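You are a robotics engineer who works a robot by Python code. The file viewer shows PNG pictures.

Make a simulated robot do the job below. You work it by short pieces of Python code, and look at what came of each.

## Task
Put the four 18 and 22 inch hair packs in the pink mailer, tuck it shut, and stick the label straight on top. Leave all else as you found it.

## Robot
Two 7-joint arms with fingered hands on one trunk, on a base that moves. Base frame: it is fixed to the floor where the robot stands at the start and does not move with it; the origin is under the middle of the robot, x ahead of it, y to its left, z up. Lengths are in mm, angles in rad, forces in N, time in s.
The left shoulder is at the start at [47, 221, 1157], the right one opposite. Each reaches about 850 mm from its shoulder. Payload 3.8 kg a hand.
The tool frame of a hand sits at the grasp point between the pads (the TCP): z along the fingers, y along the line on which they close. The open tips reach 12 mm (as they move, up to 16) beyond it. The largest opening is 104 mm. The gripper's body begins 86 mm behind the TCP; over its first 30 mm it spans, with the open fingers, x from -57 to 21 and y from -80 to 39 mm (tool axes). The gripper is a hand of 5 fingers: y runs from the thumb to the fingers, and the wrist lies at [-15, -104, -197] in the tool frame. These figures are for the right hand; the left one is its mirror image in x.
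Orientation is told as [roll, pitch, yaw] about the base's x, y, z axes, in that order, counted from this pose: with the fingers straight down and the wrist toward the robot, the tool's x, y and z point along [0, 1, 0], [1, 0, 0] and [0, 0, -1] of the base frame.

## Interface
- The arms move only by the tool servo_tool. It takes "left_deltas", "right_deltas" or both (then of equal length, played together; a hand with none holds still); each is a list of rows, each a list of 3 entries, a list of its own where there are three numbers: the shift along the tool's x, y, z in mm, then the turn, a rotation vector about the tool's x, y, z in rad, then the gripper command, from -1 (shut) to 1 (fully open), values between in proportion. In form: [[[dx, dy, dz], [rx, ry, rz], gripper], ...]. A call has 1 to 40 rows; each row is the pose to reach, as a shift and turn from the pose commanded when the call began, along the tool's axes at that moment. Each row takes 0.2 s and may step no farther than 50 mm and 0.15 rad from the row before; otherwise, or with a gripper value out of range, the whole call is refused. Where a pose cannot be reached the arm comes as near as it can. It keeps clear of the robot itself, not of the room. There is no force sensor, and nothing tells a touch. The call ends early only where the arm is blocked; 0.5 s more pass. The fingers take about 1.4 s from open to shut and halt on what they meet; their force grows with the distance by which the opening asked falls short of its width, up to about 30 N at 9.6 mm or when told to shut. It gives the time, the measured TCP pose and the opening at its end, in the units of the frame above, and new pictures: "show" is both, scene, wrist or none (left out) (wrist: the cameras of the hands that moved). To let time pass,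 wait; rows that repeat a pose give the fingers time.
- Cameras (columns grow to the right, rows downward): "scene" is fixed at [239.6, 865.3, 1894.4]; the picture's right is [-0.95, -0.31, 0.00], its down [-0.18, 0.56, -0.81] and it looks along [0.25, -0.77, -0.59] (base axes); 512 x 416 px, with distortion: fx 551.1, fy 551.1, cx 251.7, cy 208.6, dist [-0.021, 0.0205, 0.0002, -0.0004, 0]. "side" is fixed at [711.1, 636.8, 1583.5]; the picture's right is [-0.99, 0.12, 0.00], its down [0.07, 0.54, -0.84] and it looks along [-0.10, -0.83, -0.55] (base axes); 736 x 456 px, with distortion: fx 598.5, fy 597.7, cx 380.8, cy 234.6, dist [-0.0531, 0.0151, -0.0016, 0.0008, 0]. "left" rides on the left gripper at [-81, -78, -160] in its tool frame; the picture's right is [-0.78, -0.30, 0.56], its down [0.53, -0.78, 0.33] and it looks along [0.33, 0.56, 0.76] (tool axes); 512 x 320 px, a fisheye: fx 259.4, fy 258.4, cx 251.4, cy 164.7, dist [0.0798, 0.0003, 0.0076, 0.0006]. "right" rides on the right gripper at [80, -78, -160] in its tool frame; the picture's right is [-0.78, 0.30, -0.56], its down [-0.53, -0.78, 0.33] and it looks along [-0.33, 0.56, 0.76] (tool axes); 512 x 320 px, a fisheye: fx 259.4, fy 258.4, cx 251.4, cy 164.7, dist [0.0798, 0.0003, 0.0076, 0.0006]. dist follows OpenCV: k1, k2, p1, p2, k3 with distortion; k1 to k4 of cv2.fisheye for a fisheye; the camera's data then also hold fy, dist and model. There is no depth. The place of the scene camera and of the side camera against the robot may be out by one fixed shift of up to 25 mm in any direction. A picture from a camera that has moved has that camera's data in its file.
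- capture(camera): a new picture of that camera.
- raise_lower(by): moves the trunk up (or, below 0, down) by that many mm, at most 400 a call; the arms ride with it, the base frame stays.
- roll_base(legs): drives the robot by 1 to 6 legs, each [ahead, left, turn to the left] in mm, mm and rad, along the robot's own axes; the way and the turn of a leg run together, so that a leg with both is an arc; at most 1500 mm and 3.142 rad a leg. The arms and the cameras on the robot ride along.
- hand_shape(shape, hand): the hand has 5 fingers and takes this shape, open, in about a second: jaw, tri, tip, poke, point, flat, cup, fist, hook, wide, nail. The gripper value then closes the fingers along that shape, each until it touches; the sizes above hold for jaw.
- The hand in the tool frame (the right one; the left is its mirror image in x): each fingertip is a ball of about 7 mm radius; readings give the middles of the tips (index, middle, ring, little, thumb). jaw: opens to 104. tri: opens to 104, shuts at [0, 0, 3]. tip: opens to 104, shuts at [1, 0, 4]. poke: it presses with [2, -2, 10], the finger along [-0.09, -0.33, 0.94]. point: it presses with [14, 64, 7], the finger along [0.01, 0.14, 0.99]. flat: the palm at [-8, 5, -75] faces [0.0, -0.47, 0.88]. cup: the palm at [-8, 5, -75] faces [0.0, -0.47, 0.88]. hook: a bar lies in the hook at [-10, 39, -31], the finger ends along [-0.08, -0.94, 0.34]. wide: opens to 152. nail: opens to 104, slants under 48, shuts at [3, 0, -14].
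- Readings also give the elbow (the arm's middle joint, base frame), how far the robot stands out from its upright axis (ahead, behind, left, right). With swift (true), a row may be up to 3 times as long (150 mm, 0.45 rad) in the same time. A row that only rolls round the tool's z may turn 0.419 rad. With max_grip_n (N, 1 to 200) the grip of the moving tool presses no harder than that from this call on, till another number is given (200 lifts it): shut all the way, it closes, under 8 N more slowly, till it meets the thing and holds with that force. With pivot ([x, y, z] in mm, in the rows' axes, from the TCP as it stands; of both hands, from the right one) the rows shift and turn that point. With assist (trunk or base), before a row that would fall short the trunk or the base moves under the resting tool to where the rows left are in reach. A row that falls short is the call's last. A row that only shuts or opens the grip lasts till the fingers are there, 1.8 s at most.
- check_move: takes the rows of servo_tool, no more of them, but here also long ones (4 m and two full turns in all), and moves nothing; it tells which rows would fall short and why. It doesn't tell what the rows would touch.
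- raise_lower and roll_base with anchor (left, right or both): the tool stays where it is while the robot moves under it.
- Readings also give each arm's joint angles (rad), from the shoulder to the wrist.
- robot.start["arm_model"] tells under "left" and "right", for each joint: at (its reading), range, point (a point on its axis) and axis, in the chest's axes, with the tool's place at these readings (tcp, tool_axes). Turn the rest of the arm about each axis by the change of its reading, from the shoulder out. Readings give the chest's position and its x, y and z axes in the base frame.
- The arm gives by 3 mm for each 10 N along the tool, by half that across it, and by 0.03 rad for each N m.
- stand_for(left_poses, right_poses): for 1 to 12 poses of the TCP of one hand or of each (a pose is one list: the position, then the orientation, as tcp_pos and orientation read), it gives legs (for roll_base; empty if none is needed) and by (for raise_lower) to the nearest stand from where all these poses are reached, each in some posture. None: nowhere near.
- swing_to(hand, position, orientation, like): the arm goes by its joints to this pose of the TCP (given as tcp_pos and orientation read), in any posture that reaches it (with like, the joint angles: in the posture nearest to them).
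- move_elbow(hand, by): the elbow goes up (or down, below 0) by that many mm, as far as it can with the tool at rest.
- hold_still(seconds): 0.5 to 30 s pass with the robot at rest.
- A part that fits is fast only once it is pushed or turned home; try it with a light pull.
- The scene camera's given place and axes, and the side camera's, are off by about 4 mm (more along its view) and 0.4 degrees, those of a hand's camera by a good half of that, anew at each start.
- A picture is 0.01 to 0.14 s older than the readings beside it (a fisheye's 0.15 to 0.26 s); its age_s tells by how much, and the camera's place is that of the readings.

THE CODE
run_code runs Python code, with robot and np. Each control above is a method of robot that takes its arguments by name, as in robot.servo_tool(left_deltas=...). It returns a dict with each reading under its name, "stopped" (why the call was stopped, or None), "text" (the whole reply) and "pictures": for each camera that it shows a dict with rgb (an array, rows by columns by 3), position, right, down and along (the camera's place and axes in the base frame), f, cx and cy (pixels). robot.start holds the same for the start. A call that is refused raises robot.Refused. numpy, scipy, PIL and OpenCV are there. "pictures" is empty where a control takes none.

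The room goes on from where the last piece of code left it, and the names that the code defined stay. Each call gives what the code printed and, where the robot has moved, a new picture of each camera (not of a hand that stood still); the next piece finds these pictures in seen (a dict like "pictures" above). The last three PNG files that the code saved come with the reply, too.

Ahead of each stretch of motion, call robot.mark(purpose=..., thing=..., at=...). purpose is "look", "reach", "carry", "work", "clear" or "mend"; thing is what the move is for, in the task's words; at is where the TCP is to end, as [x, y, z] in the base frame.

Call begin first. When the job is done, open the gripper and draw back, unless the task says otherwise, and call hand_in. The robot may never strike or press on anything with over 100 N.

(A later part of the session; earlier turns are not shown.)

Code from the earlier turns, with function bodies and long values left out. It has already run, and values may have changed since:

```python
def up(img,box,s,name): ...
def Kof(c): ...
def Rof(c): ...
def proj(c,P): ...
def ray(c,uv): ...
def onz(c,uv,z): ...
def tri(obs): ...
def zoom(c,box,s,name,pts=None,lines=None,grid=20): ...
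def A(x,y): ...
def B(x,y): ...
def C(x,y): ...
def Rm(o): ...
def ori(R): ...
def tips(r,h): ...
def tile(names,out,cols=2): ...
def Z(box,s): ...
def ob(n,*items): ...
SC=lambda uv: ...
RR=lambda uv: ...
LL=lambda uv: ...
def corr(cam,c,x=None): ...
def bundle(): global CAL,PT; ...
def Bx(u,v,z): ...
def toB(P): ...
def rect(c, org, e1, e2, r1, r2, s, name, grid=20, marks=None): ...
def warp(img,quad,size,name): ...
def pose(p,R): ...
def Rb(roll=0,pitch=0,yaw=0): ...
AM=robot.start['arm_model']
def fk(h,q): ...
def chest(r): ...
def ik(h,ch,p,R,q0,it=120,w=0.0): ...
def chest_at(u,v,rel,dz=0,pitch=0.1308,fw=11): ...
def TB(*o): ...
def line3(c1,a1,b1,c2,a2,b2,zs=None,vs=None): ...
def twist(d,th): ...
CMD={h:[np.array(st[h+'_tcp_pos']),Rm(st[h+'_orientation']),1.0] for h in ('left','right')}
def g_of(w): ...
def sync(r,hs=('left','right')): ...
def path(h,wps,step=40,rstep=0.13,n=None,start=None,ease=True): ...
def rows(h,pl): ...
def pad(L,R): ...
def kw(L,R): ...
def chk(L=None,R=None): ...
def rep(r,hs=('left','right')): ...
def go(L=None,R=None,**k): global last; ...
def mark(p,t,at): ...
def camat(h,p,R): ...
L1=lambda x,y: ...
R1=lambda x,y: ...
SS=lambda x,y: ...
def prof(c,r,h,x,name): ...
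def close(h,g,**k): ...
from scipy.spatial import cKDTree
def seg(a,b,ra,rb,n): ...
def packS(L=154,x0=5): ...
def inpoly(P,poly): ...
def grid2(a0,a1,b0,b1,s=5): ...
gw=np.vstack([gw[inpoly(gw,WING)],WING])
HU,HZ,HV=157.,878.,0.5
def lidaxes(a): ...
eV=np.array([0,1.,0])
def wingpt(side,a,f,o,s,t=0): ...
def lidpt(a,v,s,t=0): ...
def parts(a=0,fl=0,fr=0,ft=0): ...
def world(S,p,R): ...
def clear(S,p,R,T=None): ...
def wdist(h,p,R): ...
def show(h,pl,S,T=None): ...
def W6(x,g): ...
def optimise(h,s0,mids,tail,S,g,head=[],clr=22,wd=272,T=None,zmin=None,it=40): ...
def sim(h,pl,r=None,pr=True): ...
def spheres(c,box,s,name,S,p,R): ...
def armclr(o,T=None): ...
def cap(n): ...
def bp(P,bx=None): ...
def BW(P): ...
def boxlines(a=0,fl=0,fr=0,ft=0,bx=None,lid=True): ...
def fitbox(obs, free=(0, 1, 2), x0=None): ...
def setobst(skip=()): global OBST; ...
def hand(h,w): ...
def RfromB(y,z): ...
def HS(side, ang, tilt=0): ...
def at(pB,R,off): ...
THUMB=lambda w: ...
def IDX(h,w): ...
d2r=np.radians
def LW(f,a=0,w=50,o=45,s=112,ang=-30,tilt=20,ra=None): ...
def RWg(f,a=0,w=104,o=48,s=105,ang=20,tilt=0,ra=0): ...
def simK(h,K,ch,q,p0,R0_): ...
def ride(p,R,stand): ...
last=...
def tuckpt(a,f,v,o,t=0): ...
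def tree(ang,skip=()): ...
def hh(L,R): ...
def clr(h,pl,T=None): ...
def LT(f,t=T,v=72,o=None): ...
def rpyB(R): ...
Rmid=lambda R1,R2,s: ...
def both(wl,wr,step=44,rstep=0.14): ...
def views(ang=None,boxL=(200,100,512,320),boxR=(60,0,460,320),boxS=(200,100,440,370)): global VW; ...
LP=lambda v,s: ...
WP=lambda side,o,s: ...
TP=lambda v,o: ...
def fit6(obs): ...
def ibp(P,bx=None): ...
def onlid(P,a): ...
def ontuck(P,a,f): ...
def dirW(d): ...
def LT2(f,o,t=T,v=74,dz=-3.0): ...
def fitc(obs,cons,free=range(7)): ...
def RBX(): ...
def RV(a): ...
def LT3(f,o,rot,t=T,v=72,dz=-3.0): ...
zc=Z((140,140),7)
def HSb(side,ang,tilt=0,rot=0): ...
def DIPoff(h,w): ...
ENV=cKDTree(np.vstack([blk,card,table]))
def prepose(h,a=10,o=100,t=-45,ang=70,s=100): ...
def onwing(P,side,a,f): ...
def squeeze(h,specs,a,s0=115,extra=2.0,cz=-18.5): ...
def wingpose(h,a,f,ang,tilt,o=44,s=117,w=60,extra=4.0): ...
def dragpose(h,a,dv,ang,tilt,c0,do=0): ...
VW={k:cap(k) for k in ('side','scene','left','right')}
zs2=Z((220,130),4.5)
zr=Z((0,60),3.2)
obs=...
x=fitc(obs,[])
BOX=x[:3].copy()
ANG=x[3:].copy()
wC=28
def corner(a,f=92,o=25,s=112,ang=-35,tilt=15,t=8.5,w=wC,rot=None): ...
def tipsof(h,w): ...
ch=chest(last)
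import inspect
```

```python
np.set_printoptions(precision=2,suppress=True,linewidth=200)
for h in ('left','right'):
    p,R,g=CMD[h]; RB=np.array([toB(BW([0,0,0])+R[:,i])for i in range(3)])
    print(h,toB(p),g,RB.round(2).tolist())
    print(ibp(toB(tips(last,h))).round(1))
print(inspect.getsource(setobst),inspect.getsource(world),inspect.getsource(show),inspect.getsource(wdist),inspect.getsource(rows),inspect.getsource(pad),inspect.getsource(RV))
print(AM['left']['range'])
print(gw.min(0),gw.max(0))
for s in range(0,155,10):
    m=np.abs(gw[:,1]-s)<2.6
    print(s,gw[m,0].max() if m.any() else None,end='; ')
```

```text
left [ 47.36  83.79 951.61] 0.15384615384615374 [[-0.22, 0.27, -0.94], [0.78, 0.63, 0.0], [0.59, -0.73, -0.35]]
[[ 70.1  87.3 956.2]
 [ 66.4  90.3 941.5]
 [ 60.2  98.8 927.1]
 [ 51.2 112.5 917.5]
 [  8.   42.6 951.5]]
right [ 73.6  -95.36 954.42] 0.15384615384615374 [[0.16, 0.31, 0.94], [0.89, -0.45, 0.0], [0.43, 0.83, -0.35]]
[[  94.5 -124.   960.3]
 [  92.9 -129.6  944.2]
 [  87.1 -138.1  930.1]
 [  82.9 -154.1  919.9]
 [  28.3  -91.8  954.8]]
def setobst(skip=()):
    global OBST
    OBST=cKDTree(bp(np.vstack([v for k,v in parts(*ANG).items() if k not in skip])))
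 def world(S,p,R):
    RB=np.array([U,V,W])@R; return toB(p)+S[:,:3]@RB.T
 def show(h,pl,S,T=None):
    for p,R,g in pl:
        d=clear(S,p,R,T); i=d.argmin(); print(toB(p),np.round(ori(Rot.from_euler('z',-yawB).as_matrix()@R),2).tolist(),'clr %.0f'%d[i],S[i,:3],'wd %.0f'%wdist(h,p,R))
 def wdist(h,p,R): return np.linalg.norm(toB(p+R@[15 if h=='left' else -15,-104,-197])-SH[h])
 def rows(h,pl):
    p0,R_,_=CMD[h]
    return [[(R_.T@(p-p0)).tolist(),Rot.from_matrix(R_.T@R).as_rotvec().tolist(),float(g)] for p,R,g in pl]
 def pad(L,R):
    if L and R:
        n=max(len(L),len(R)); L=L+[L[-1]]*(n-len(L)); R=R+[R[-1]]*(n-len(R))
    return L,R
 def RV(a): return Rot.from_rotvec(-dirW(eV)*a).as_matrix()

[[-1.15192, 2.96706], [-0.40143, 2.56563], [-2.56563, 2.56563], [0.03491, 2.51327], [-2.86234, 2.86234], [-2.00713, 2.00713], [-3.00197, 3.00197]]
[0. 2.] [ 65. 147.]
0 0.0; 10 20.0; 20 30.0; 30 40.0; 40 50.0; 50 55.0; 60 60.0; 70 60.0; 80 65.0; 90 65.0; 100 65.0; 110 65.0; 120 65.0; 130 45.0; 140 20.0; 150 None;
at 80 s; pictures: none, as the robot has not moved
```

```python
A_REST=d2r(np.array([11,75,45,56.]))
T_rest=tree(A_REST); T_rest2=tree(d2r(np.array([11,62,45,56.])))
def cpre(a,back,w,**k):
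    p,R,g=corner(a,**k); return p-R[:,2]*back,R,g_of(w)
pL,RL,gL=CMD['left']
print('now',ibp(toB(pL)))
pre=cpre(11,28,62,tilt=12)
print('pre',ibp(toB(pre[0])), ibp(world(tipsof('left',62),pre[0],pre[1])).round(0))
wl=[(BW(bp(np.array([36,112,955.]))),HSb(1,34,20),g_of(60)),
    (BW(bp(np.array([52,168,962.]))),HSb(1,12,18,3),g_of(60)),
    (BW(bp(np.array([112,178,975.]))),HSb(1,-18,14,8),g_of(62)),
    pre]
L=path('left',wl,step=36,rstep=0.13)
print(len(L)); o=sim('left',L)
print(clr('left',L,T_rest).round(0),clr('left',L,T_rest2).round(0))
chk(L)
```

```text
now [ 39.14  70.03 951.61]
pre [143.63 131.   996.  ] [[ 170.  105. 1006.]
 [ 175.  108.  990.]
 [ 183.  113.  976.]
 [ 195.  125.  966.]
 [ 111.  151.  989.]]
12
[0.43, 0.69, -0.91, 2.34, -0.48, -1.3, 2.51] 0 elb [-222.44  501.95  931.47] wr [-154.22  188.9  1007.52]
[0.36, 0.91, -0.82, 2.42, -0.39, -1.14, 2.58] 0 elb [-233.22  555.34  968.65] wr [-148.19  239.68 1008.28]
[0.31, 1.12, -0.73, 2.43, -0.34, -0.89, 2.69] 0 elb [-241.54  596.31 1017.  ] wr [-131.2   286.26 1005.63]
[0.26, 1.27, -0.66, 2.38, -0.36, -0.65, 2.81] 0 elb [-246.79  617.35 1055.73] wr [-110.06  322.51 1002.76]
[0.23, 1.34, -0.6, 2.31, -0.42, -0.42, 2.91] 0 elb [-248.81  625.1  1075.87] wr [ -84.92  349.51 1000.87]
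[0.23, 1.33, -0.54, 2.2, -0.49, -0.19, 2.97] 0 elb [-248.06  624.74 1075.64] wr [-53.07 370.6  999.33]
[0.3, 1.28, -0.53, 2.07, -0.52, 0.05, 2.98] 0 elb [-241.73  618.12 1063.27] wr [-15.34 387.99 998.28]
[0.43, 1.21, -0.58, 1.91, -0.55, 0.28, 2.97] 0 elb [-227.07  606.16 1049.86] wr [ 25.54 401.17 998.83]
[0.57, 1.12, -0.64, 1.74, -0.59, 0.51, 2.97] 0 elb [-206.86  589.24 1037.87] wr [  66.9   409.76 1002.09]
[0.74, 1.02, -0.7, 1.57, -0.65, 0.71, 2.98] 0 elb [-179.49  564.65 1029.22] wr [ 107.52  404.4  1009.47]
[0.93, 0.9, -0.82, 1.39, -0.67, 0.87, 2.97] 0 elb [-144.72  531.35 1031.3 ] wr [ 148.19  381.24 1020.94]
[1.0, 0.83, -0.84, 1.29, -0.69, 0.95, 2.96] 0 elb [-129.52  512.24 1032.45] wr [ 166.55  368.16 1026.95]
[ 2.  3. 21. 31. 36. 39. 41. 42. 42. 33. 25. 24.] [13.  3.  8. 17. 22. 26. 32. 37. 37. 32. 21. 15.]
every row is in reach
left fingertips at the last pose, as now bent (base frame): [[799.0, -183.0, 1008.0], [805.0, -181.0, 992.0], [813.0, -177.0, 978.0], [827.0, -169.0, 968.0], [754.0, -125.0, 991.0]]
at 80 s; pictures: scene, side
```

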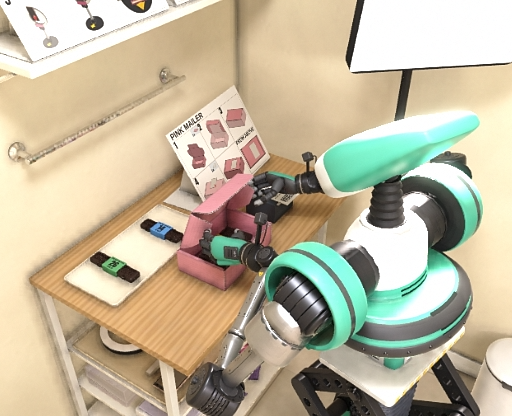

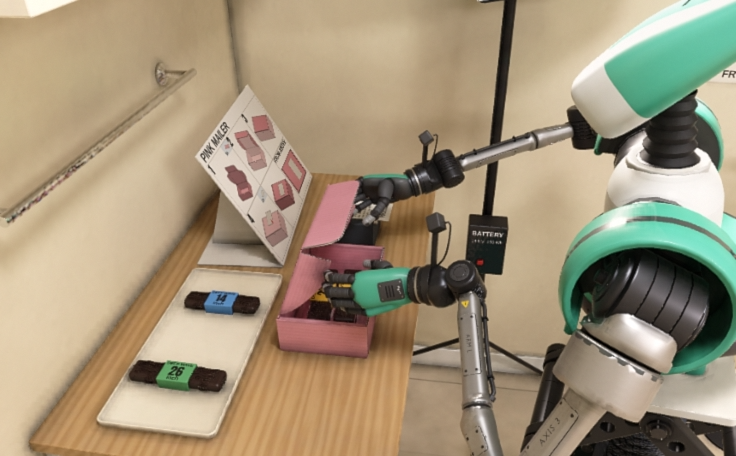

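```python
def wdiag(h,pose,ang,skip=()):
    p,R,g=pose; S=hand(h,52*(g+1)); Wd=world(S,p,R); out={}
    for k,v in parts(*d2r(np.array(ang,float))).items():
        if k in skip: continue
        d=cKDTree(bp(v)).query(Wd)[0]-S[:,3]-1.5; i=d.argmin(); out[k]=(round(float(d[i])),int(i))
    d=ENV.query(Wd)[0]-S[:,3] if hasattr(ENV,'query') else cKDTree(ENV).query(Wd)[0]-S[:,3]; out['env']=(round(float(d.min())),int(d.argmin()))
    return out
S=hand('right',60); print(len(S)); print(np.c_[np.arange(len(S)),S].round(0)[:45].tolist())
Rs=[]
for a,f,an,ti in [(11,45,28,18),(12,60,28,18),(14,78,28,18),(16,95,28,18),(25,95,28,18),(35,95,28,18),(45,95,28,18)]:
    ps=wingpose('right',a,f,an,ti,o=42,s=112,extra=0); Rs.append(ps)
    print(a,f,ibp(toB(ps[0])).round(0),wdiag('right',ps,[a,92,f,56]))
o=sim('right',Rs)
```

```text
61
[[0.0, 6.0, 37.0, 4.0, 7.0], [1.0, 6.0, 40.0, -4.0, 8.0], [2.0, 6.0, 43.0, -13.0, 8.0], [3.0, 6.0, 42.0, -24.0, 9.0], [4.0, 6.0, 41.0, -36.0, 10.0], [5.0, 6.0, 36.0, -50.0, 10.0], [6.0, 6.0, 31.0, -64.0, 10.0], [7.0, 6.0, 26.0, -78.0, 11.0], [8.0, -11.0, 37.0, 4.0, 7.0], [9.0, -11.0, 41.0, -4.0, 8.0], [10.0, -11.0, 45.0, -13.0, 8.0], [11.0, -11.0, 51.0, -27.0, 9.0], [12.0, -11.0, 55.0, -41.0, 10.0], [13.0, -11.0, 46.0, -57.0, 10.0], [14.0, -11.0, 35.0, -72.0, 10.0], [15.0, -11.0, 28.0, -88.0, 11.0], [16.0, -28.0, 37.0, 0.0, 7.0], [17.0, -28.0, 41.0, -8.0, 8.0], [18.0, -28.0, 45.0, -17.0, 8.0], [19.0, -28.0, 49.0, -30.0, 9.0], [20.0, -28.0, 52.0, -44.0, 10.0], [21.0, -28.0, 43.0, -57.0, 10.0], [22.0, -28.0, 33.0, -71.0, 10.0], [23.0, -28.0, 26.0, -84.0, 11.0], [24.0, -43.0, 37.0, -15.0, 7.0], [25.0, -43.0, 40.0, -24.0, 8.0], [26.0, -43.0, 43.0, -32.0, 8.0], [27.0, -43.0, 42.0, -44.0, 9.0], [28.0, -43.0, 41.0, -55.0, 10.0], [29.0, -43.0, 35.0, -62.0, 10.0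], [30.0, -43.0, 28.0, -69.0, 10.0], [31.0, -43.0, 22.0, -76.0, 11.0], [32.0, 0.0, -37.0, 3.0, 7.0], [33.0, 1.0, -40.0, -10.0, 8.0], [34.0, 2.0, -44.0, -22.0, 9.0], [35.0, 3.0, -42.0, -33.0, 11.0], [36.0, 5.0, -41.0, -44.0, 12.0], [37.0, 6.0, -40.0, -55.0, 14.0], [38.0, 7.0, -34.0, -70.0, 16.0], [39.0, 8.0, -28.0, -85.0, 17.0], [40.0, 6.0, 20.0, -88.0, 17.0], [41.0, 4.0, 4.0, -96.0, 18.0], [42.0, 2.0, -12.0, -105.0, 20.0], [43.0, -0.0, -29.0, -114.0, 21.0], [44.0, -2.0, -45.0, -122.0, 22.0]]
11 45 [  78. -133.  979.] {'lid': (34, 0), 'wl': (215, 32), 'wr': (0, 8), 'tuck': (53, 0), 'front': (102, 32), 'back': (89, 16), 'sides': (75, 16), 'env': (65, 26)}
12 60 [  67. -126.  976.] {'lid': (34, 0), 'wl': (209, 32), 'wr': (1, 0), 'tuck': (52, 0), 'front': (96, 32), 'back': (91, 16), 'sides': (69, 24), 'env': (65, 26)}
14 78 [  57. -115.  973.] {'lid': (34, 0), 'wl': (199, 32), 'wr': (0, 0), 'tuck': (51, 0), 'front': (89, 32), 'back': (92, 16), 'sides': (60, 24), 'env': (64, 27)}
16 95 [  50. -102.  969.] {'lid': (34, 0), 'wl': (188, 32), 'wr': (0, 0), 'tuck': (49, 1), 'front': (83, 24), 'back': (94, 16), 'sides': (52, 24), 'env': (65, 28)}
25 95 [  36. -102.  957.] {'lid': (34, 0), 'wl': (187, 32), 'wr': (0, 0), 'tuck': (49, 1), 'front': (65, 24), 'back': (98, 16), 'sides': (41, 24), 'env': (53, 28)}
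35 95 [  23. -102.  941.] {'lid': (34, 0), 'wl': (187, 32), 'wr': (0, 0), 'tuck': (44, 37), 'front': (46, 24), 'back': (103, 16), 'sides': (27, 24), 'env': (39, 28)}
45 95 [  13. -102.  923.] {'lid': (34, 0), 'wl': (187, 32), 'wr': (0, 0), 'tuck': (31, 36), 'front': (31, 24), 'back': (108, 8), 'sides': (11, 16), 'env': (27, 28)}
[1.39, 1.17, -1.58, 1.82, 0.89, 0.0, 1.87] 0 elb [-388.09 -350.22 1112.86] wr [ -89.   -243.64 1025.59]
[1.25, 1.19, -1.43, 1.87, 0.86, -0.04, 1.85] 0 elb [-398.37 -350.35 1100.48] wr [ -99.18 -236.64 1023.09]
[1.07, 1.19, -1.25, 1.92, 0.78, -0.09, 1.87] 0 elb [-408.56 -348.5  1083.92] wr [-109.99 -225.56 1019.37]
[0.94, 1.17, -1.11, 1.96, 0.7, -0.13, 1.91] 0 elb [-413.72 -345.37 1069.92] wr [-116.84 -213.48 1016.14]
[0.81, 1.19, -1.03, 1.99, 0.63, -0.12, 1.94] 0 elb [-427.22 -344.81 1062.82] wr [-130.96 -213.81 1003.72]
[0.67, 1.19, -0.93, 2.01, 0.55, -0.1, 1.96] 0 elb [-440.03 -342.6  1053.65] wr [-144.16 -214.11  987.52]
[0.55, 1.18, -0.85, 2.01, 0.49, -0.08, 1.97] 0 elb [-449.98 -338.96 1043.38] wr [-154.29 -214.41  969.32]
at 80 s; pictures: none, as the robot has not moved
```

```python
pR,RR,gR=CMD['right']
preR=wingpose('right',11,36,28,18,o=42,s=112,extra=0)
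wr=[(pR+dirW(np.array([8,-26,4.])),RR,gR),preR]
Rr=path('right',wr,n=5)
print([ibp(toB(p)).round(0).tolist() for p,_,_ in Rr], clr('right',Rr,T_rest).round(0))
mark('reach','pink mailer lid corner',pre[0])
r=go(L,Rr)
ANG=A_REST.copy(); setobst(); views(ANG,boxL=(150,60,470,320))
```

```text
[[62.0, -117.0, 955.0], [65.0, -130.0, 956.0], [73.0, -136.0, 963.0], [80.0, -137.0, 975.0], [83.0, -137.0, 980.0]] [-6. -7. -3.  4.  6.]
t 82.8 stopped None
left B [149.1  146.62 996.6 ] rpy [-1.25, -0.158, -0.596] err [-1.28 -0.6   0.6 ] open 61.6 q [1.1, 0.88, -1.03, 1.3, -0.53, 0.9, 2.88] elb [-128.32  522.06 1053.1 ]
right B [  97.71 -123.95  981.1 ] rpy [1.26, -0.006, -0.465] err [ 1.26 -2.14  1.09] open 60.5 q [1.46, 1.16, -1.66, 1.79, 0.89, 0.03, 1.89] elb [-382.53 -349.78 1119.7 ]
at 83 s; pictures: scene, right, left, side, a.png, b.png, c.png
```

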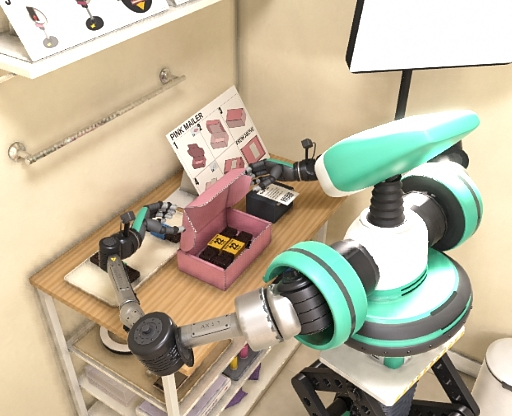

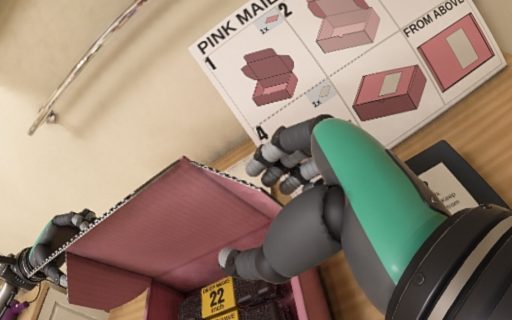

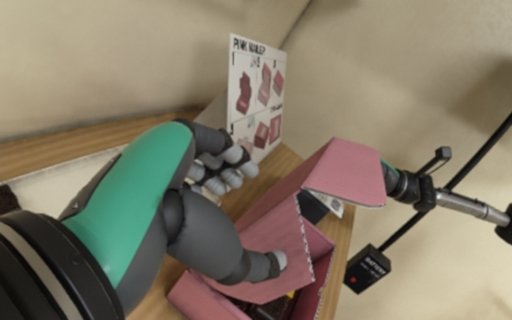

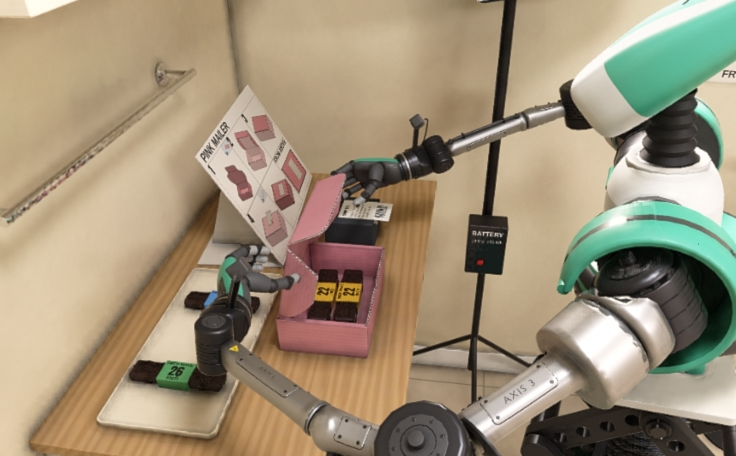

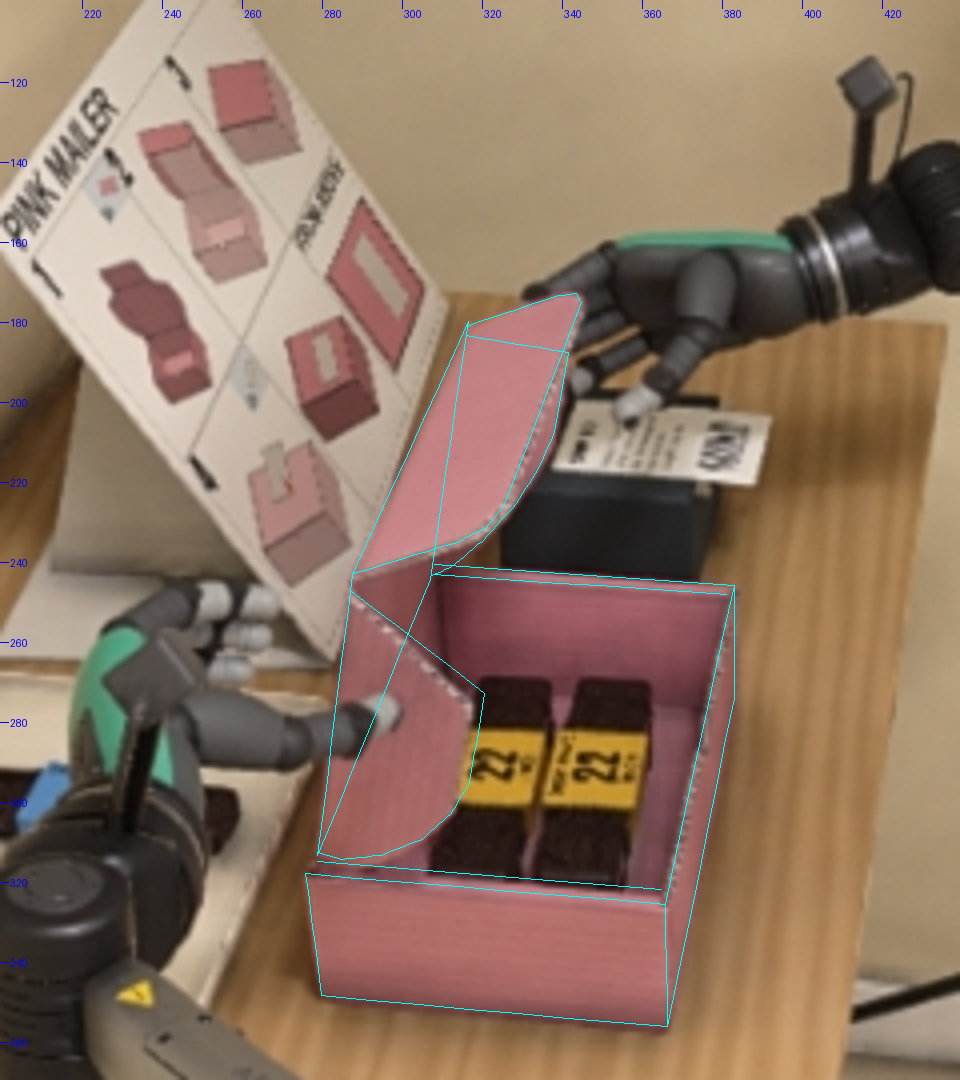

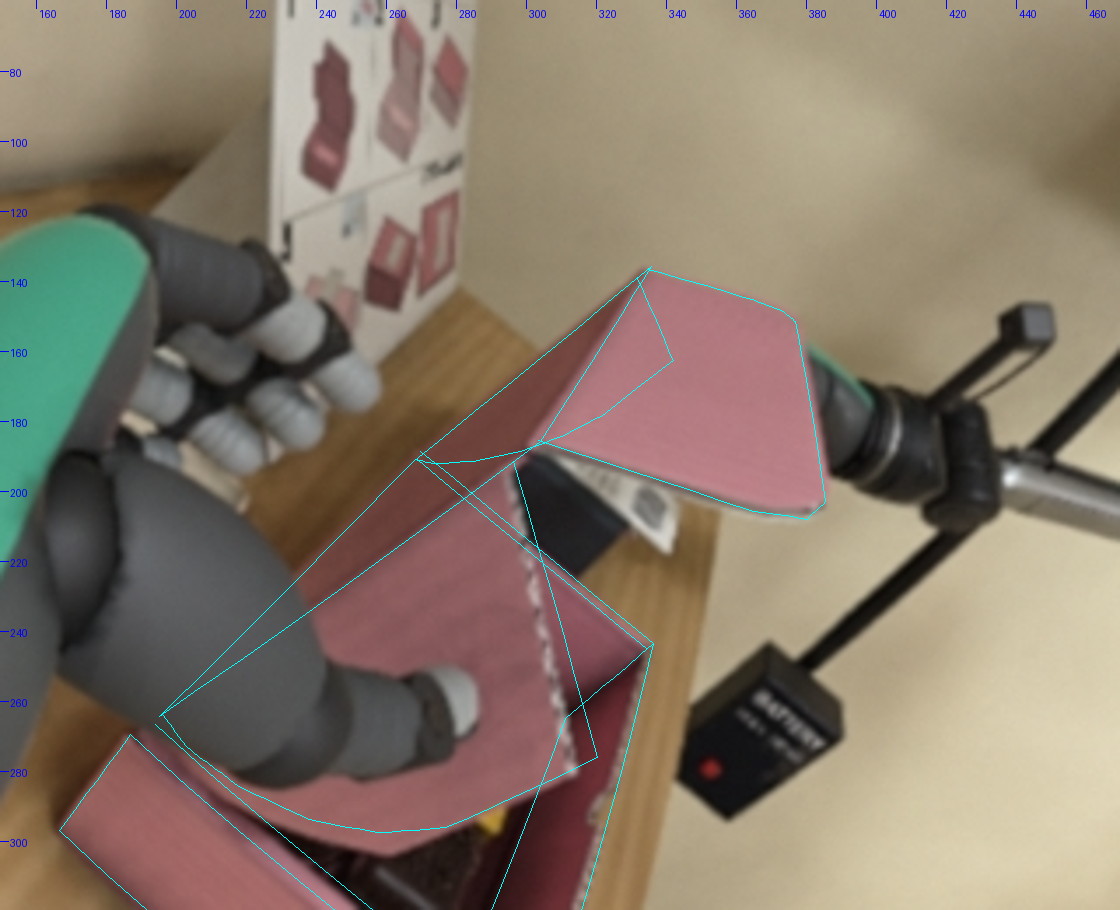

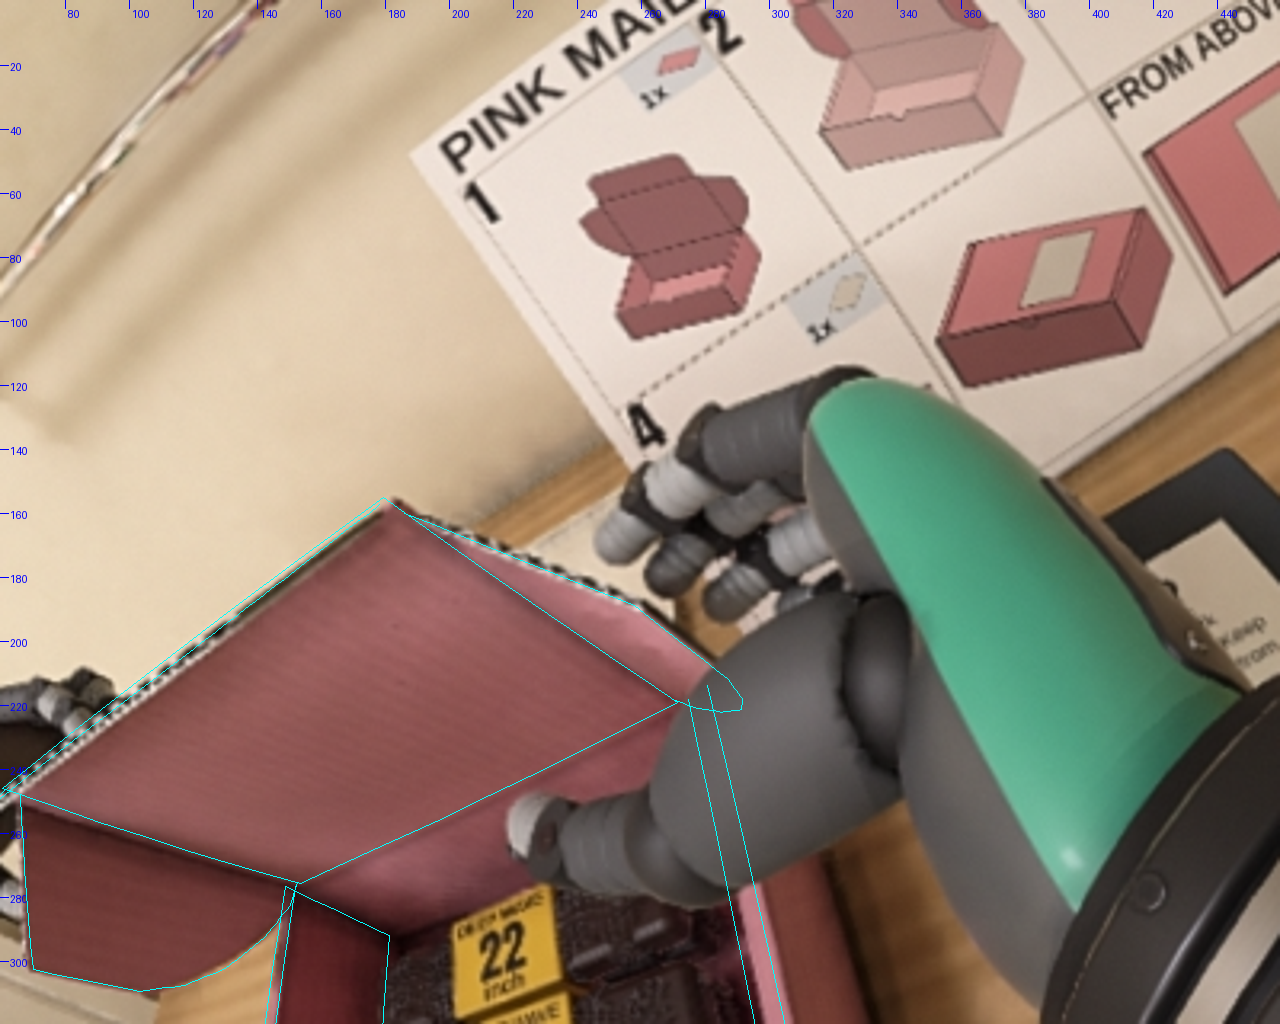

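```python
ANG=d2r(np.array([11,68,45,56.])); setobst()
def lidco(P,a):
    e,n=lidaxes(d2r(a)); Q=ibp(P)-np.array([HU,HV,HZ]); return np.c_[Q@e,Q@eV,Q@n]   # s, v, depth (inner side +)
for a,f in [(12,75),(14,94),(30,94),(45,94),(60,92)]:
    ps=corner(a,f=f,tilt=12,t=6.5); print(a,f,wdiag('left',ps,[a,f,95,56])); print(lidco(world(tipsof('left',28),ps[0],ps[1]),a).round(0).tolist())
print(lidco(toB(tips(last,'left')),11).round(0).tolist())
print(lidco(toB(tips(last,'right')),11).round(0).tolist())
```

```text
12 75 {'lid': (3, 0), 'wl': (-2, 32), 'wr': (199, 0), 'tuck': (29, 0), 'front': (144, 32), 'back': (71, 24), 'sides': (71, 24), 'env': (144, 24)}
[[118.0, 97.0, -10.0], [101.0, 100.0, -13.0], [86.0, 105.0, -17.0], [74.0, 117.0, -27.0], [112.0, 123.0, 23.0]]
14 94 {'lid': (0, 0), 'wl': (-2, 32), 'wr': (191, 0), 'tuck': (29, 0), 'front': (138, 32), 'back': (70, 24), 'sides': (70, 24), 'env': (143, 24)}
[[118.0, 89.0, -8.0], [101.0, 92.0, -10.0], [86.0, 97.0, -14.0], [74.0, 109.0, -24.0], [112.0, 115.0, 26.0]]
30 94 {'lid': (0, 0), 'wl': (-2, 32), 'wr': (191, 0), 'tuck': (29, 0), 'front': (107, 32), 'back': (70, 24), 'sides': (68, 24), 'env': (142, 24)}
[[118.0, 89.0, -8.0], [101.0, 92.0, -10.0], [86.0, 97.0, -14.0], [74.0, 109.0, -24.0], [112.0, 115.0, 26.0]]
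45 94 {'lid': (0, 0), 'wl': (-2, 32), 'wr': (191, 0), 'tuck': (29, 0), 'front': (77, 32), 'back': (70, 24), 'sides': (54, 32), 'env': (127, 32)}
[[118.0, 89.0, -8.0], [101.0, 92.0, -10.0], [86.0, 97.0, -14.0], [74.0, 109.0, -24.0], [112.0, 115.0, 26.0]]
60 92 {'lid': (0, 0), 'wl': (-2, 32), 'wr': (192, 0), 'tuck': (29, 0), 'front': (49, 33), 'back': (70, 24), 'sides': (27, 32), 'env': (100, 32)}
[[118.0, 90.0, -8.0], [101.0, 93.0, -10.0], [86.0, 98.0, -15.0], [74.0, 110.0, -24.0], [112.0, 116.0, 25.0]]
[[124.0, 104.0, -37.0], [107.0, 107.0, -39.0], [93.0, 113.0, -43.0], [80.0, 124.0, -53.0], [119.0, 150.0, 26.0]]
[[113.0, -152.0, 17.0], [97.0, -156.0, 22.0], [84.0, -164.0, 30.0], [74.0, -180.0, 35.0], [119.0, -120.0, 84.0]]
at 83 s; pictures: none, as the robot has not moved
```

```python
l1=corner(11,f=68,tilt=12,t=9.5,w=30)
L=path('left',[l1],n=4)
Rr=path('right',[wingpose('right',11,44,28,18,o=42,s=112,extra=0)],n=4)
for k in (0.2,0.45,0.7,0.9,1.0):
    a=11+3*k
    L.append(corner(a,f=68+26*k,tilt=12,t=9.5-3*k,w=30-2*k))
    Rr.append(wingpose('right',a,44+51*k,28,18,o=42,s=112,extra=3*k))
print(clr('left',L).round(0))
mark('work','pink mailer side wings',L[-1][0])
r=go(L,Rr)
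ANG=d2r(np.array([14,94,95,56.])); views(ANG,boxL=(150,60,470,320))
```

```text
[16. 10.  4.  1. -2. -6. -6. -5. -5.]
t 85.0 stopped None
left B [130.04 121.99 986.9 ] rpy [-1.218, -0.199, -0.603] err [-0.84  0.56  1.24] open 26.3 q [1.06, 0.89, -1.03, 1.4, -0.55, 0.8, 2.85] elb [-130.16  519.68 1048.3 ]
right B [ 66.55 -88.64 973.8 ] rpy [1.258, -0.004, -0.471] err [ 0.27 -3.29  1.9 ] open 61.1 q [0.92, 1.16, -1.09, 1.96, 0.7, -0.14, 1.9] elb [-409.5  -345.99 1068.9 ]
at 85 s; pictures: scene, right, left, side, a.png, b.png, c.png
```

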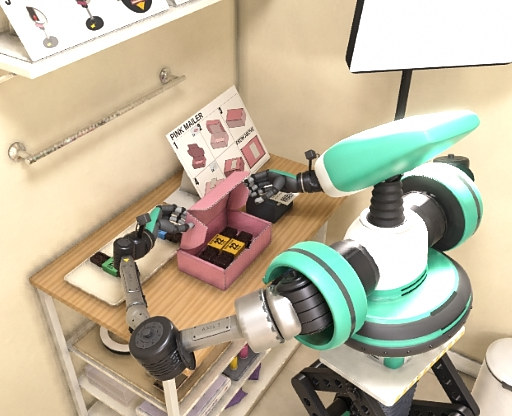

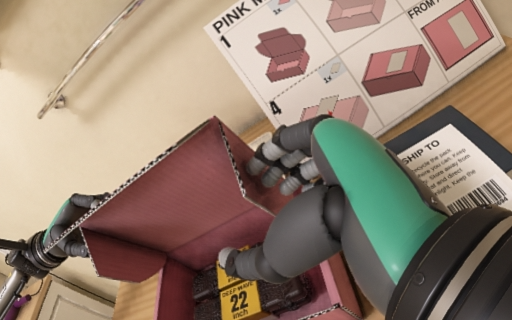

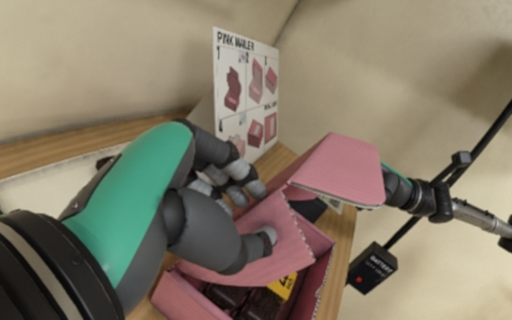

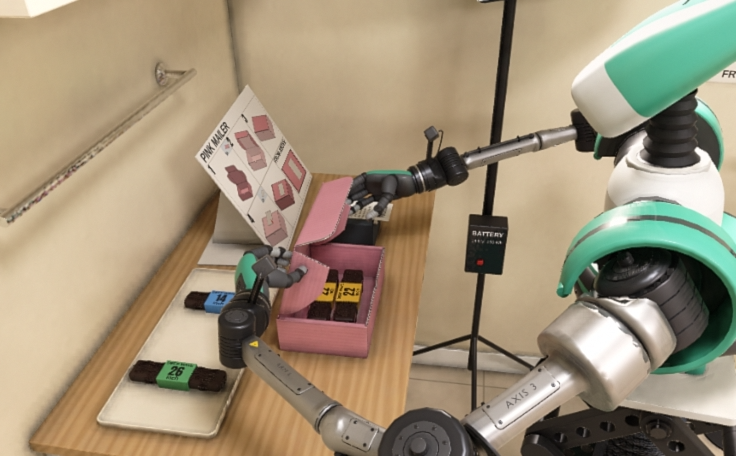

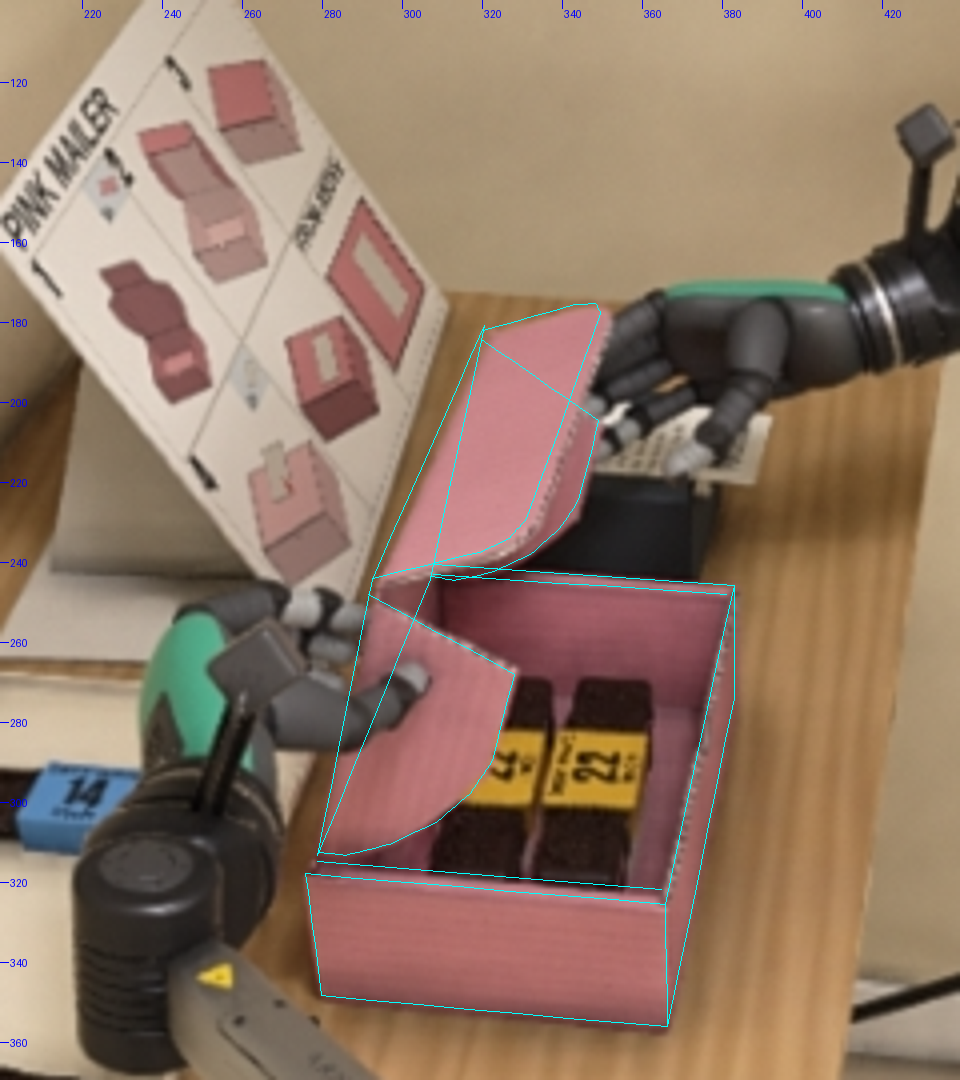

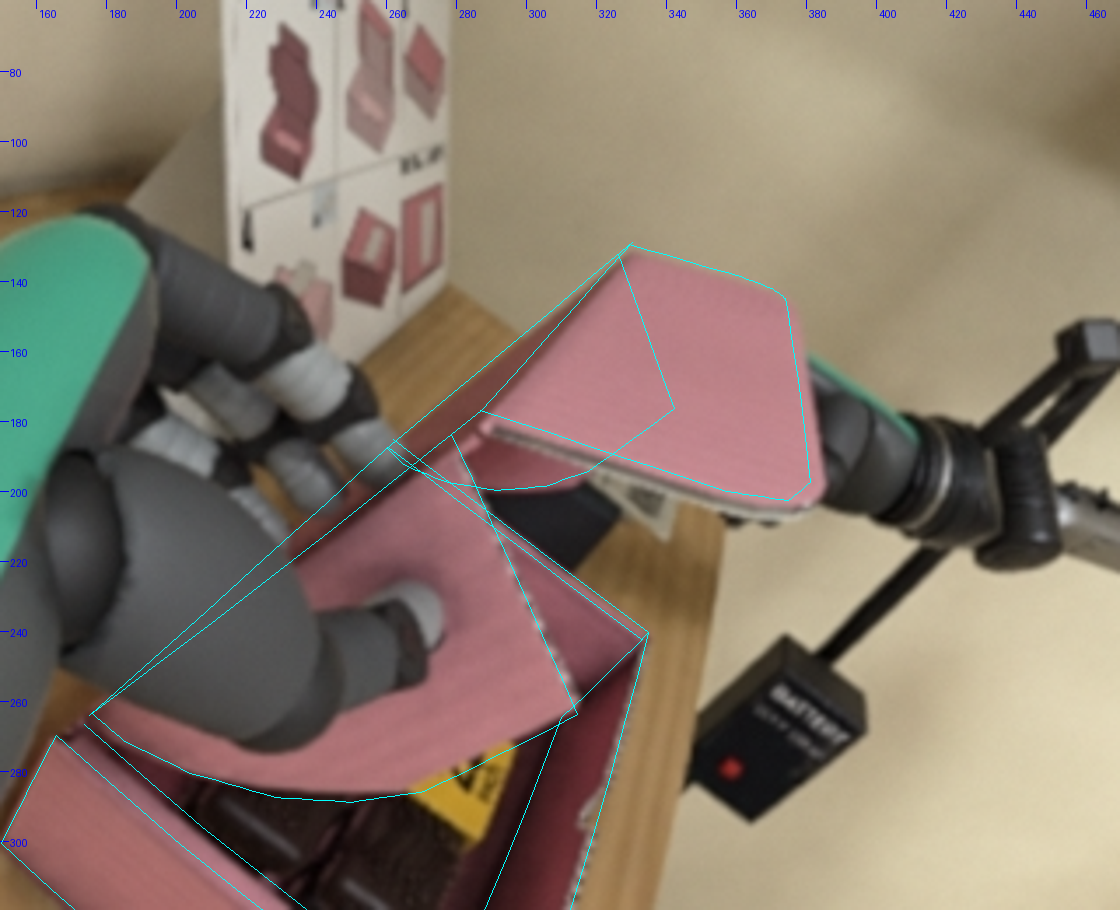

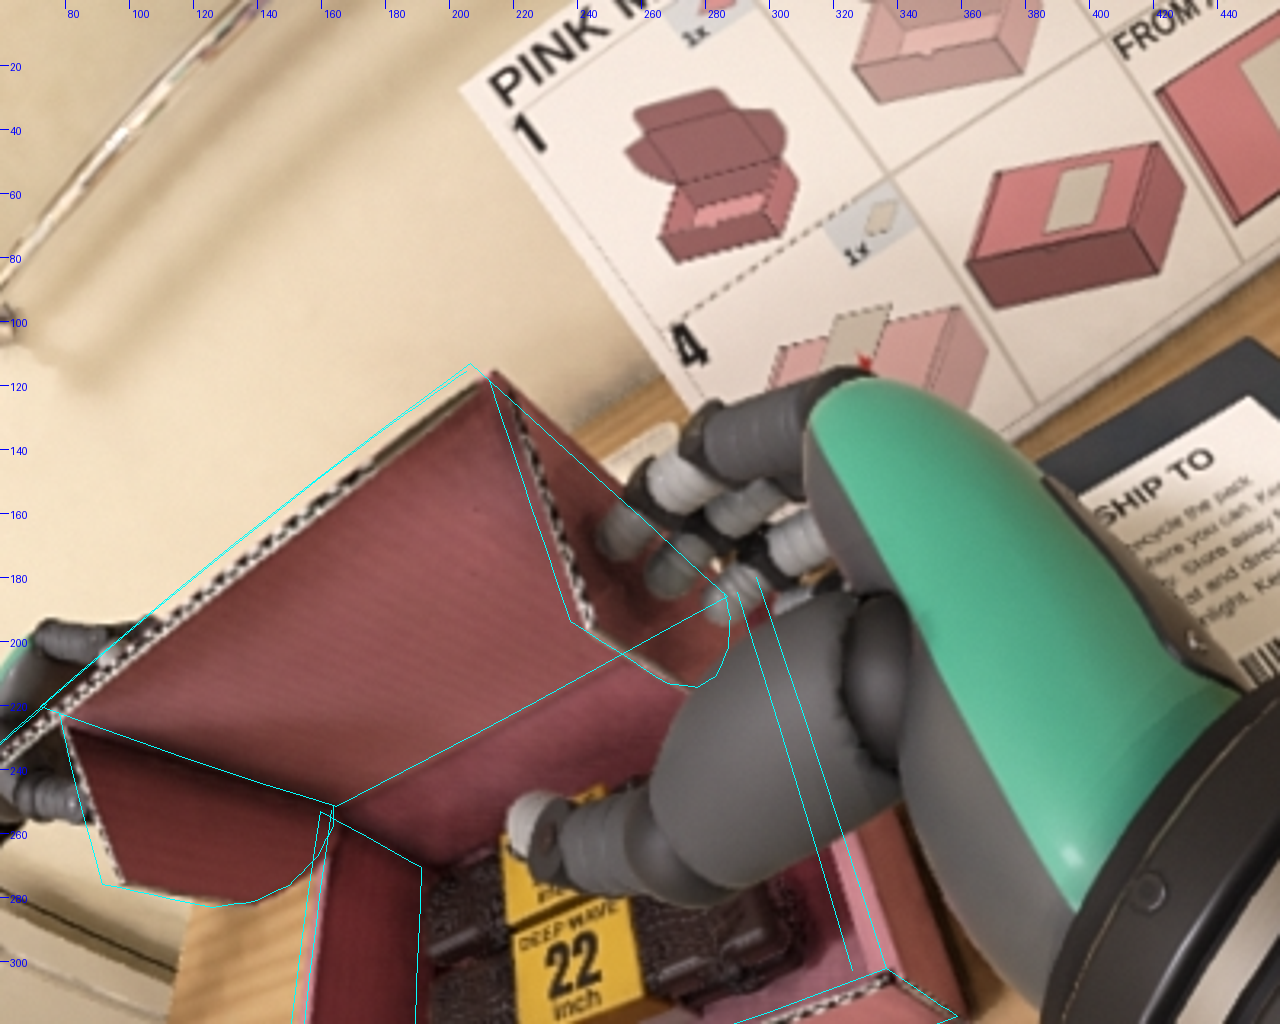

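```python
zl=Z((150,60),3.5); zr=Z((60,0),3.2); zs=Z((200,100),4)
obs=[(VW['left'],zl(580,706),WP(1,65,122)),(VW['left'],zl(490,424),LP(109,153.8)),(VW['left'],zl(632,250),LP(-109,153.8)),
(VW['right'],zr(592,630),WP(-1,65,122)),(VW['right'],zr(495,372),LP(-109,153.8)),(VW['right'],zr(122,882),WP(1,65,122)),(VW['right'],zr(335,806),LP(110.5,0)),
(VW['side'],zs(516,672),WP(1,65,122)),(VW['side'],zs(379,580),LP(109,153.8)),(VW['side'],zs(488,332),LP(-109,153.8)),
(VW['side'],zs(667,1026),np.array([0,123.5,805.])),(VW['side'],zs(322,995),np.array([159,123.5,805.])),(VW['side'],zs(734,586),np.array([0,-123.5,878.]))]
x=fitc(obs,[],range(6))
print(lidco(toB(tips(last,'left')),16).round(0).tolist())
print(lidco(toB(tips(last,'right')),16).round(0).tolist())
```

```text
fit [10.5 13.6] deg [ 1.5 15.3 99.9 93.4 56. ] res [-0.8 -0.2  0.2 -0.4  0.6 -0.2 -0.2 -0.5 -6.6  0.5 -0.1  0.7  1.  -0.4  0.9 -0.4  0.3  0.1  0.4 -0.5  0.1 -0.3 -0.1 -0.2 -0.3 -0.6]
[[119.0, 93.0, -8.0], [102.0, 95.0, -11.0], [88.0, 102.0, -11.0], [74.0, 113.0, -19.0], [114.0, 116.0, 21.0]]
[[115.0, -117.0, 36.0], [100.0, -120.0, 44.0], [87.0, -128.0, 54.0], [78.0, -144.0, 60.0], [128.0, -83.0, 104.0]]
at 85 s; pictures: none, as the robot has not moved
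```

```python
BOX=np.array([10.3,14.0,d2r(1.45)])
HP=lambda:BW(bp(np.array([HU,HV,HZ])))
def about(pose,da,rot=1.0,off=(0,0,0)):
    p,R,g=pose; off=np.array(off,float); t=p+R@off; t2=HP()+RV(d2r(da))@(t-HP()); R2=RV(d2r(da*rot))@R
    return t2-R2@off,R2,g
das=[3,8,14,20,26,31,34]
L=[about(CMD['left'],d) for d in das]
Rr=[about(CMD['right'],d,0.15,IDX('right',60)) for d in das]
for d,l,r_ in zip(das,L,Rr): print(d,wdiag('right',r_,[15.3+d,96,93,56],('wl','back')),wdiag('left',l,[15.3+d,96,93,56],('wr','back','tuck')))
o=sim('left',L); o2=sim('right',Rr); print(armclr(o),armclr(o2)); chk(L,Rr)
```

```text
3 {'lid': (31, 0), 'wr': (-5, 0), 'tuck': (46, 2), 'front': (80, 24), 'sides': (49, 24), 'env': (64, 50)} {'lid': (2, 0), 'wl': (0, 32), 'front': (132, 32), 'sides': (70, 24), 'env': (144, 24)}
8 {'lid': (31, 0), 'wr': (-5, 0), 'tuck': (46, 2), 'front': (70, 24), 'sides': (43, 24), 'env': (58, 28)} {'lid': (2, 0), 'wl': (0, 32), 'front': (122, 32), 'sides': (70, 24), 'env': (143, 24)}
14 {'lid': (31, 0), 'wr': (-5, 0), 'tuck': (46, 2), 'front': (58, 24), 'sides': (34, 24), 'env': (49, 29)} {'lid': (2, 0), 'wl': (0, 32), 'front': (111, 32), 'sides': (69, 24), 'env': (142, 24)}
20 {'lid': (32, 0), 'wr': (-5, 0), 'tuck': (44, 37), 'front': (47, 24), 'sides': (25, 24), 'env': (41, 29)} {'lid': (2, 0), 'wl': (0, 32), 'front': (99, 32), 'sides': (67, 24), 'env': (141, 24)}
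26 {'lid': (31, 1), 'wr': (-5, 0), 'tuck': (38, 37), 'front': (37, 24), 'sides': (17, 24), 'env': (32, 28)} {'lid': (2, 0), 'wl': (0, 32), 'front': (87, 32), 'sides': (62, 32), 'env': (135, 32)}
31 {'lid': (31, 1), 'wr': (-4, 0), 'tuck': (32, 37), 'front': (31, 24), 'sides': (10, 16), 'env': (27, 50)} {'lid': (2, 0), 'wl': (0, 32), 'front': (77, 32), 'sides': (54, 32), 'env': (127, 32)}
34 {'lid': (31, 1), 'wr': (-4, 0), 'tuck': (29, 36), 'front': (29, 24), 'sides': (4, 16), 'env': (24, 50)} {'lid': (2, 0), 'wl': (0, 32), 'front': (71, 32), 'sides': (48, 32), 'env': (122, 32)}
[1.03, 0.9, -1.01, 1.43, -0.55, 0.78, 2.79] 0 elb [-133.9   525.77 1044.1 ] wr [ 138.07  342.15 1016.84]
[0.99, 0.92, -0.99, 1.49, -0.56, 0.74, 2.71] 0 elb [-140.99  532.64 1041.13] wr [ 126.06  341.85 1014.49]
[0.94, 0.94, -0.95, 1.56, -0.56, 0.7, 2.6] 0 elb [-149.54  539.78 1037.02] wr [ 111.99  341.49 1010.3 ]
[0.88, 0.96, -0.92, 1.61, -0.56, 0.66, 2.49] 0 elb [-158.14  545.71 1032.18] wr [  98.42  341.15 1004.67]
[0.81, 0.97, -0.87, 1.66, -0.56, 0.63, 2.37] 0 elb [-166.79  550.43 1026.47] wr [ 85.53 340.82 997.64]
[0.76, 0.98, -0.84, 1.69, -0.56, 0.61, 2.26] 0 elb [-174.07  553.38 1020.97] wr [ 75.39 340.57 990.78]
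[0.72, 0.98, -0.81, 1.71, -0.56, 0.6, 2.2] 0 elb [-178.48  554.7  1017.31] wr [ 69.61 340.42 986.24]
[0.88, 1.16, -1.06, 1.97, 0.66, -0.14, 1.91] 0 elb [-415.44 -343.93 1063.97] wr [-118.7  -210.57 1013.22]
[0.78, 1.16, -0.99, 1.98, 0.6, -0.12, 1.93] 0 elb [-424.28 -342.47 1056.5 ] wr [-127.13 -210.86 1003.6 ]
[0.67, 1.16, -0.9, 1.99, 0.54, -0.1, 1.95] 0 elb [-434.4  -339.7  1046.75] wr [-136.45 -211.08  991.13]
[0.56, 1.14, -0.82, 2.0, 0.48, -0.08, 1.95] 0 elb [-443.77 -335.91 1036.51] wr [-144.74 -211.24  977.77]
[0.46, 1.12, -0.75, 1.99, 0.44, -0.05, 1.94] 0 elb [-452.1  -331.29 1026.2 ] wr [-151.89 -211.38  963.66]
[0.39, 1.1, -0.71, 1.98, 0.41, -0.02, 1.92] 0 elb [-458.06 -326.95 1017.76] wr [-156.93 -211.49  951.4 ]
[0.36, 1.08, -0.68, 1.97, 0.39, -0.01, 1.91] 0 elb [-461.14 -324.18 1012.82] wr [-159.53 -211.55  943.86]
[172.61 168.93 165.34 162.74 161.2  160.75 160.85] [184.79 184.37 183.75 183.06 182.33 181.7  181.31]
every row is in reach
left fingertips at the last pose, as now bent (base frame): [[702.0, -172.0, 962.0], [717.0, -174.0, 953.0], [729.0, -169.0, 943.0], [748.0, -162.0, 942.0], [693.0, -145.0, 936.0]]
right fingertips at the last pose, as now bent (base frame): [[629.0, -365.0, 923.0], [625.0, -368.0, 906.0], [621.0, -375.0, 891.0], [613.0, -389.0, 880.0], [571.0, -316.0, 911.0]]
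at 85 s; pictures: scene, side
```

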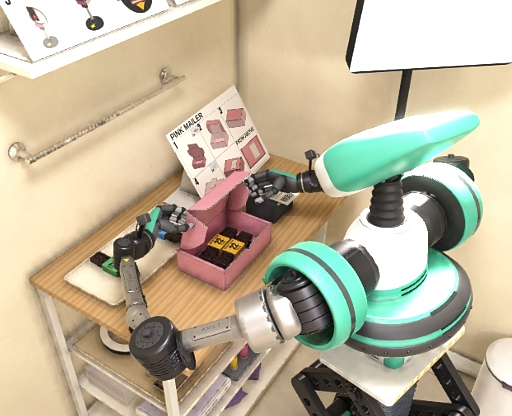

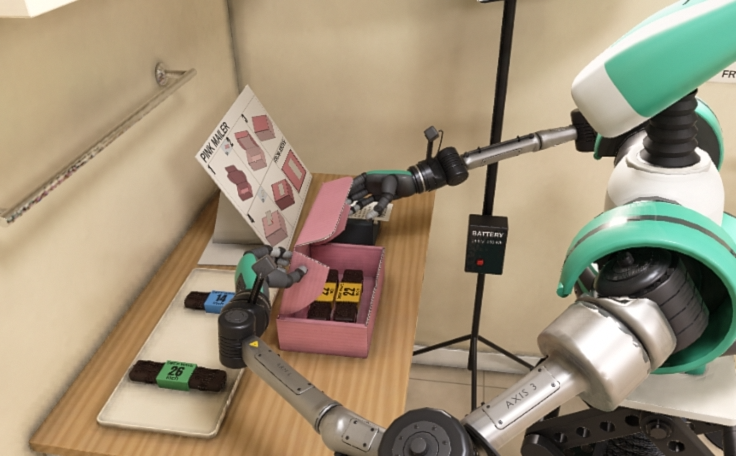

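```python
das=[3,8,14,20,26,30,32]
L=[about(CMD['left'],d) for d in das]
Rr=[about(CMD['right'],d,0.15,IDX('right',60)) for d in das]
mark('work','pink mailer lid',L[-1][0])
r=go(L,Rr)
ANG=d2r(np.array([47.3,96,93,56.])); views(ANG,boxL=(150,60,470,320))
```

```text
t 86.9 stopped None
left B [ 77.39 119.98 953.2 ] rpy [-0.825, -0.628, -0.768] err [-1.58 -0.14  1.76] open 27.1 q [0.75, 0.98, -0.83, 1.71, -0.56, 0.6, 2.24] elb [-177.12  556.25 1018.2 ]
right B [ 24.07 -88.8  918.4 ] rpy [1.298, -0.073, -0.472] err [-1.   -2.4   0.78] open 59.6 q [0.37, 1.1, -0.68, 1.98, 0.42, -0.02, 1.9] elb [-459.89 -326.02 1015.7 ]
at 87 s; pictures: scene, right, left, side, a.png, b.png, c.png
```

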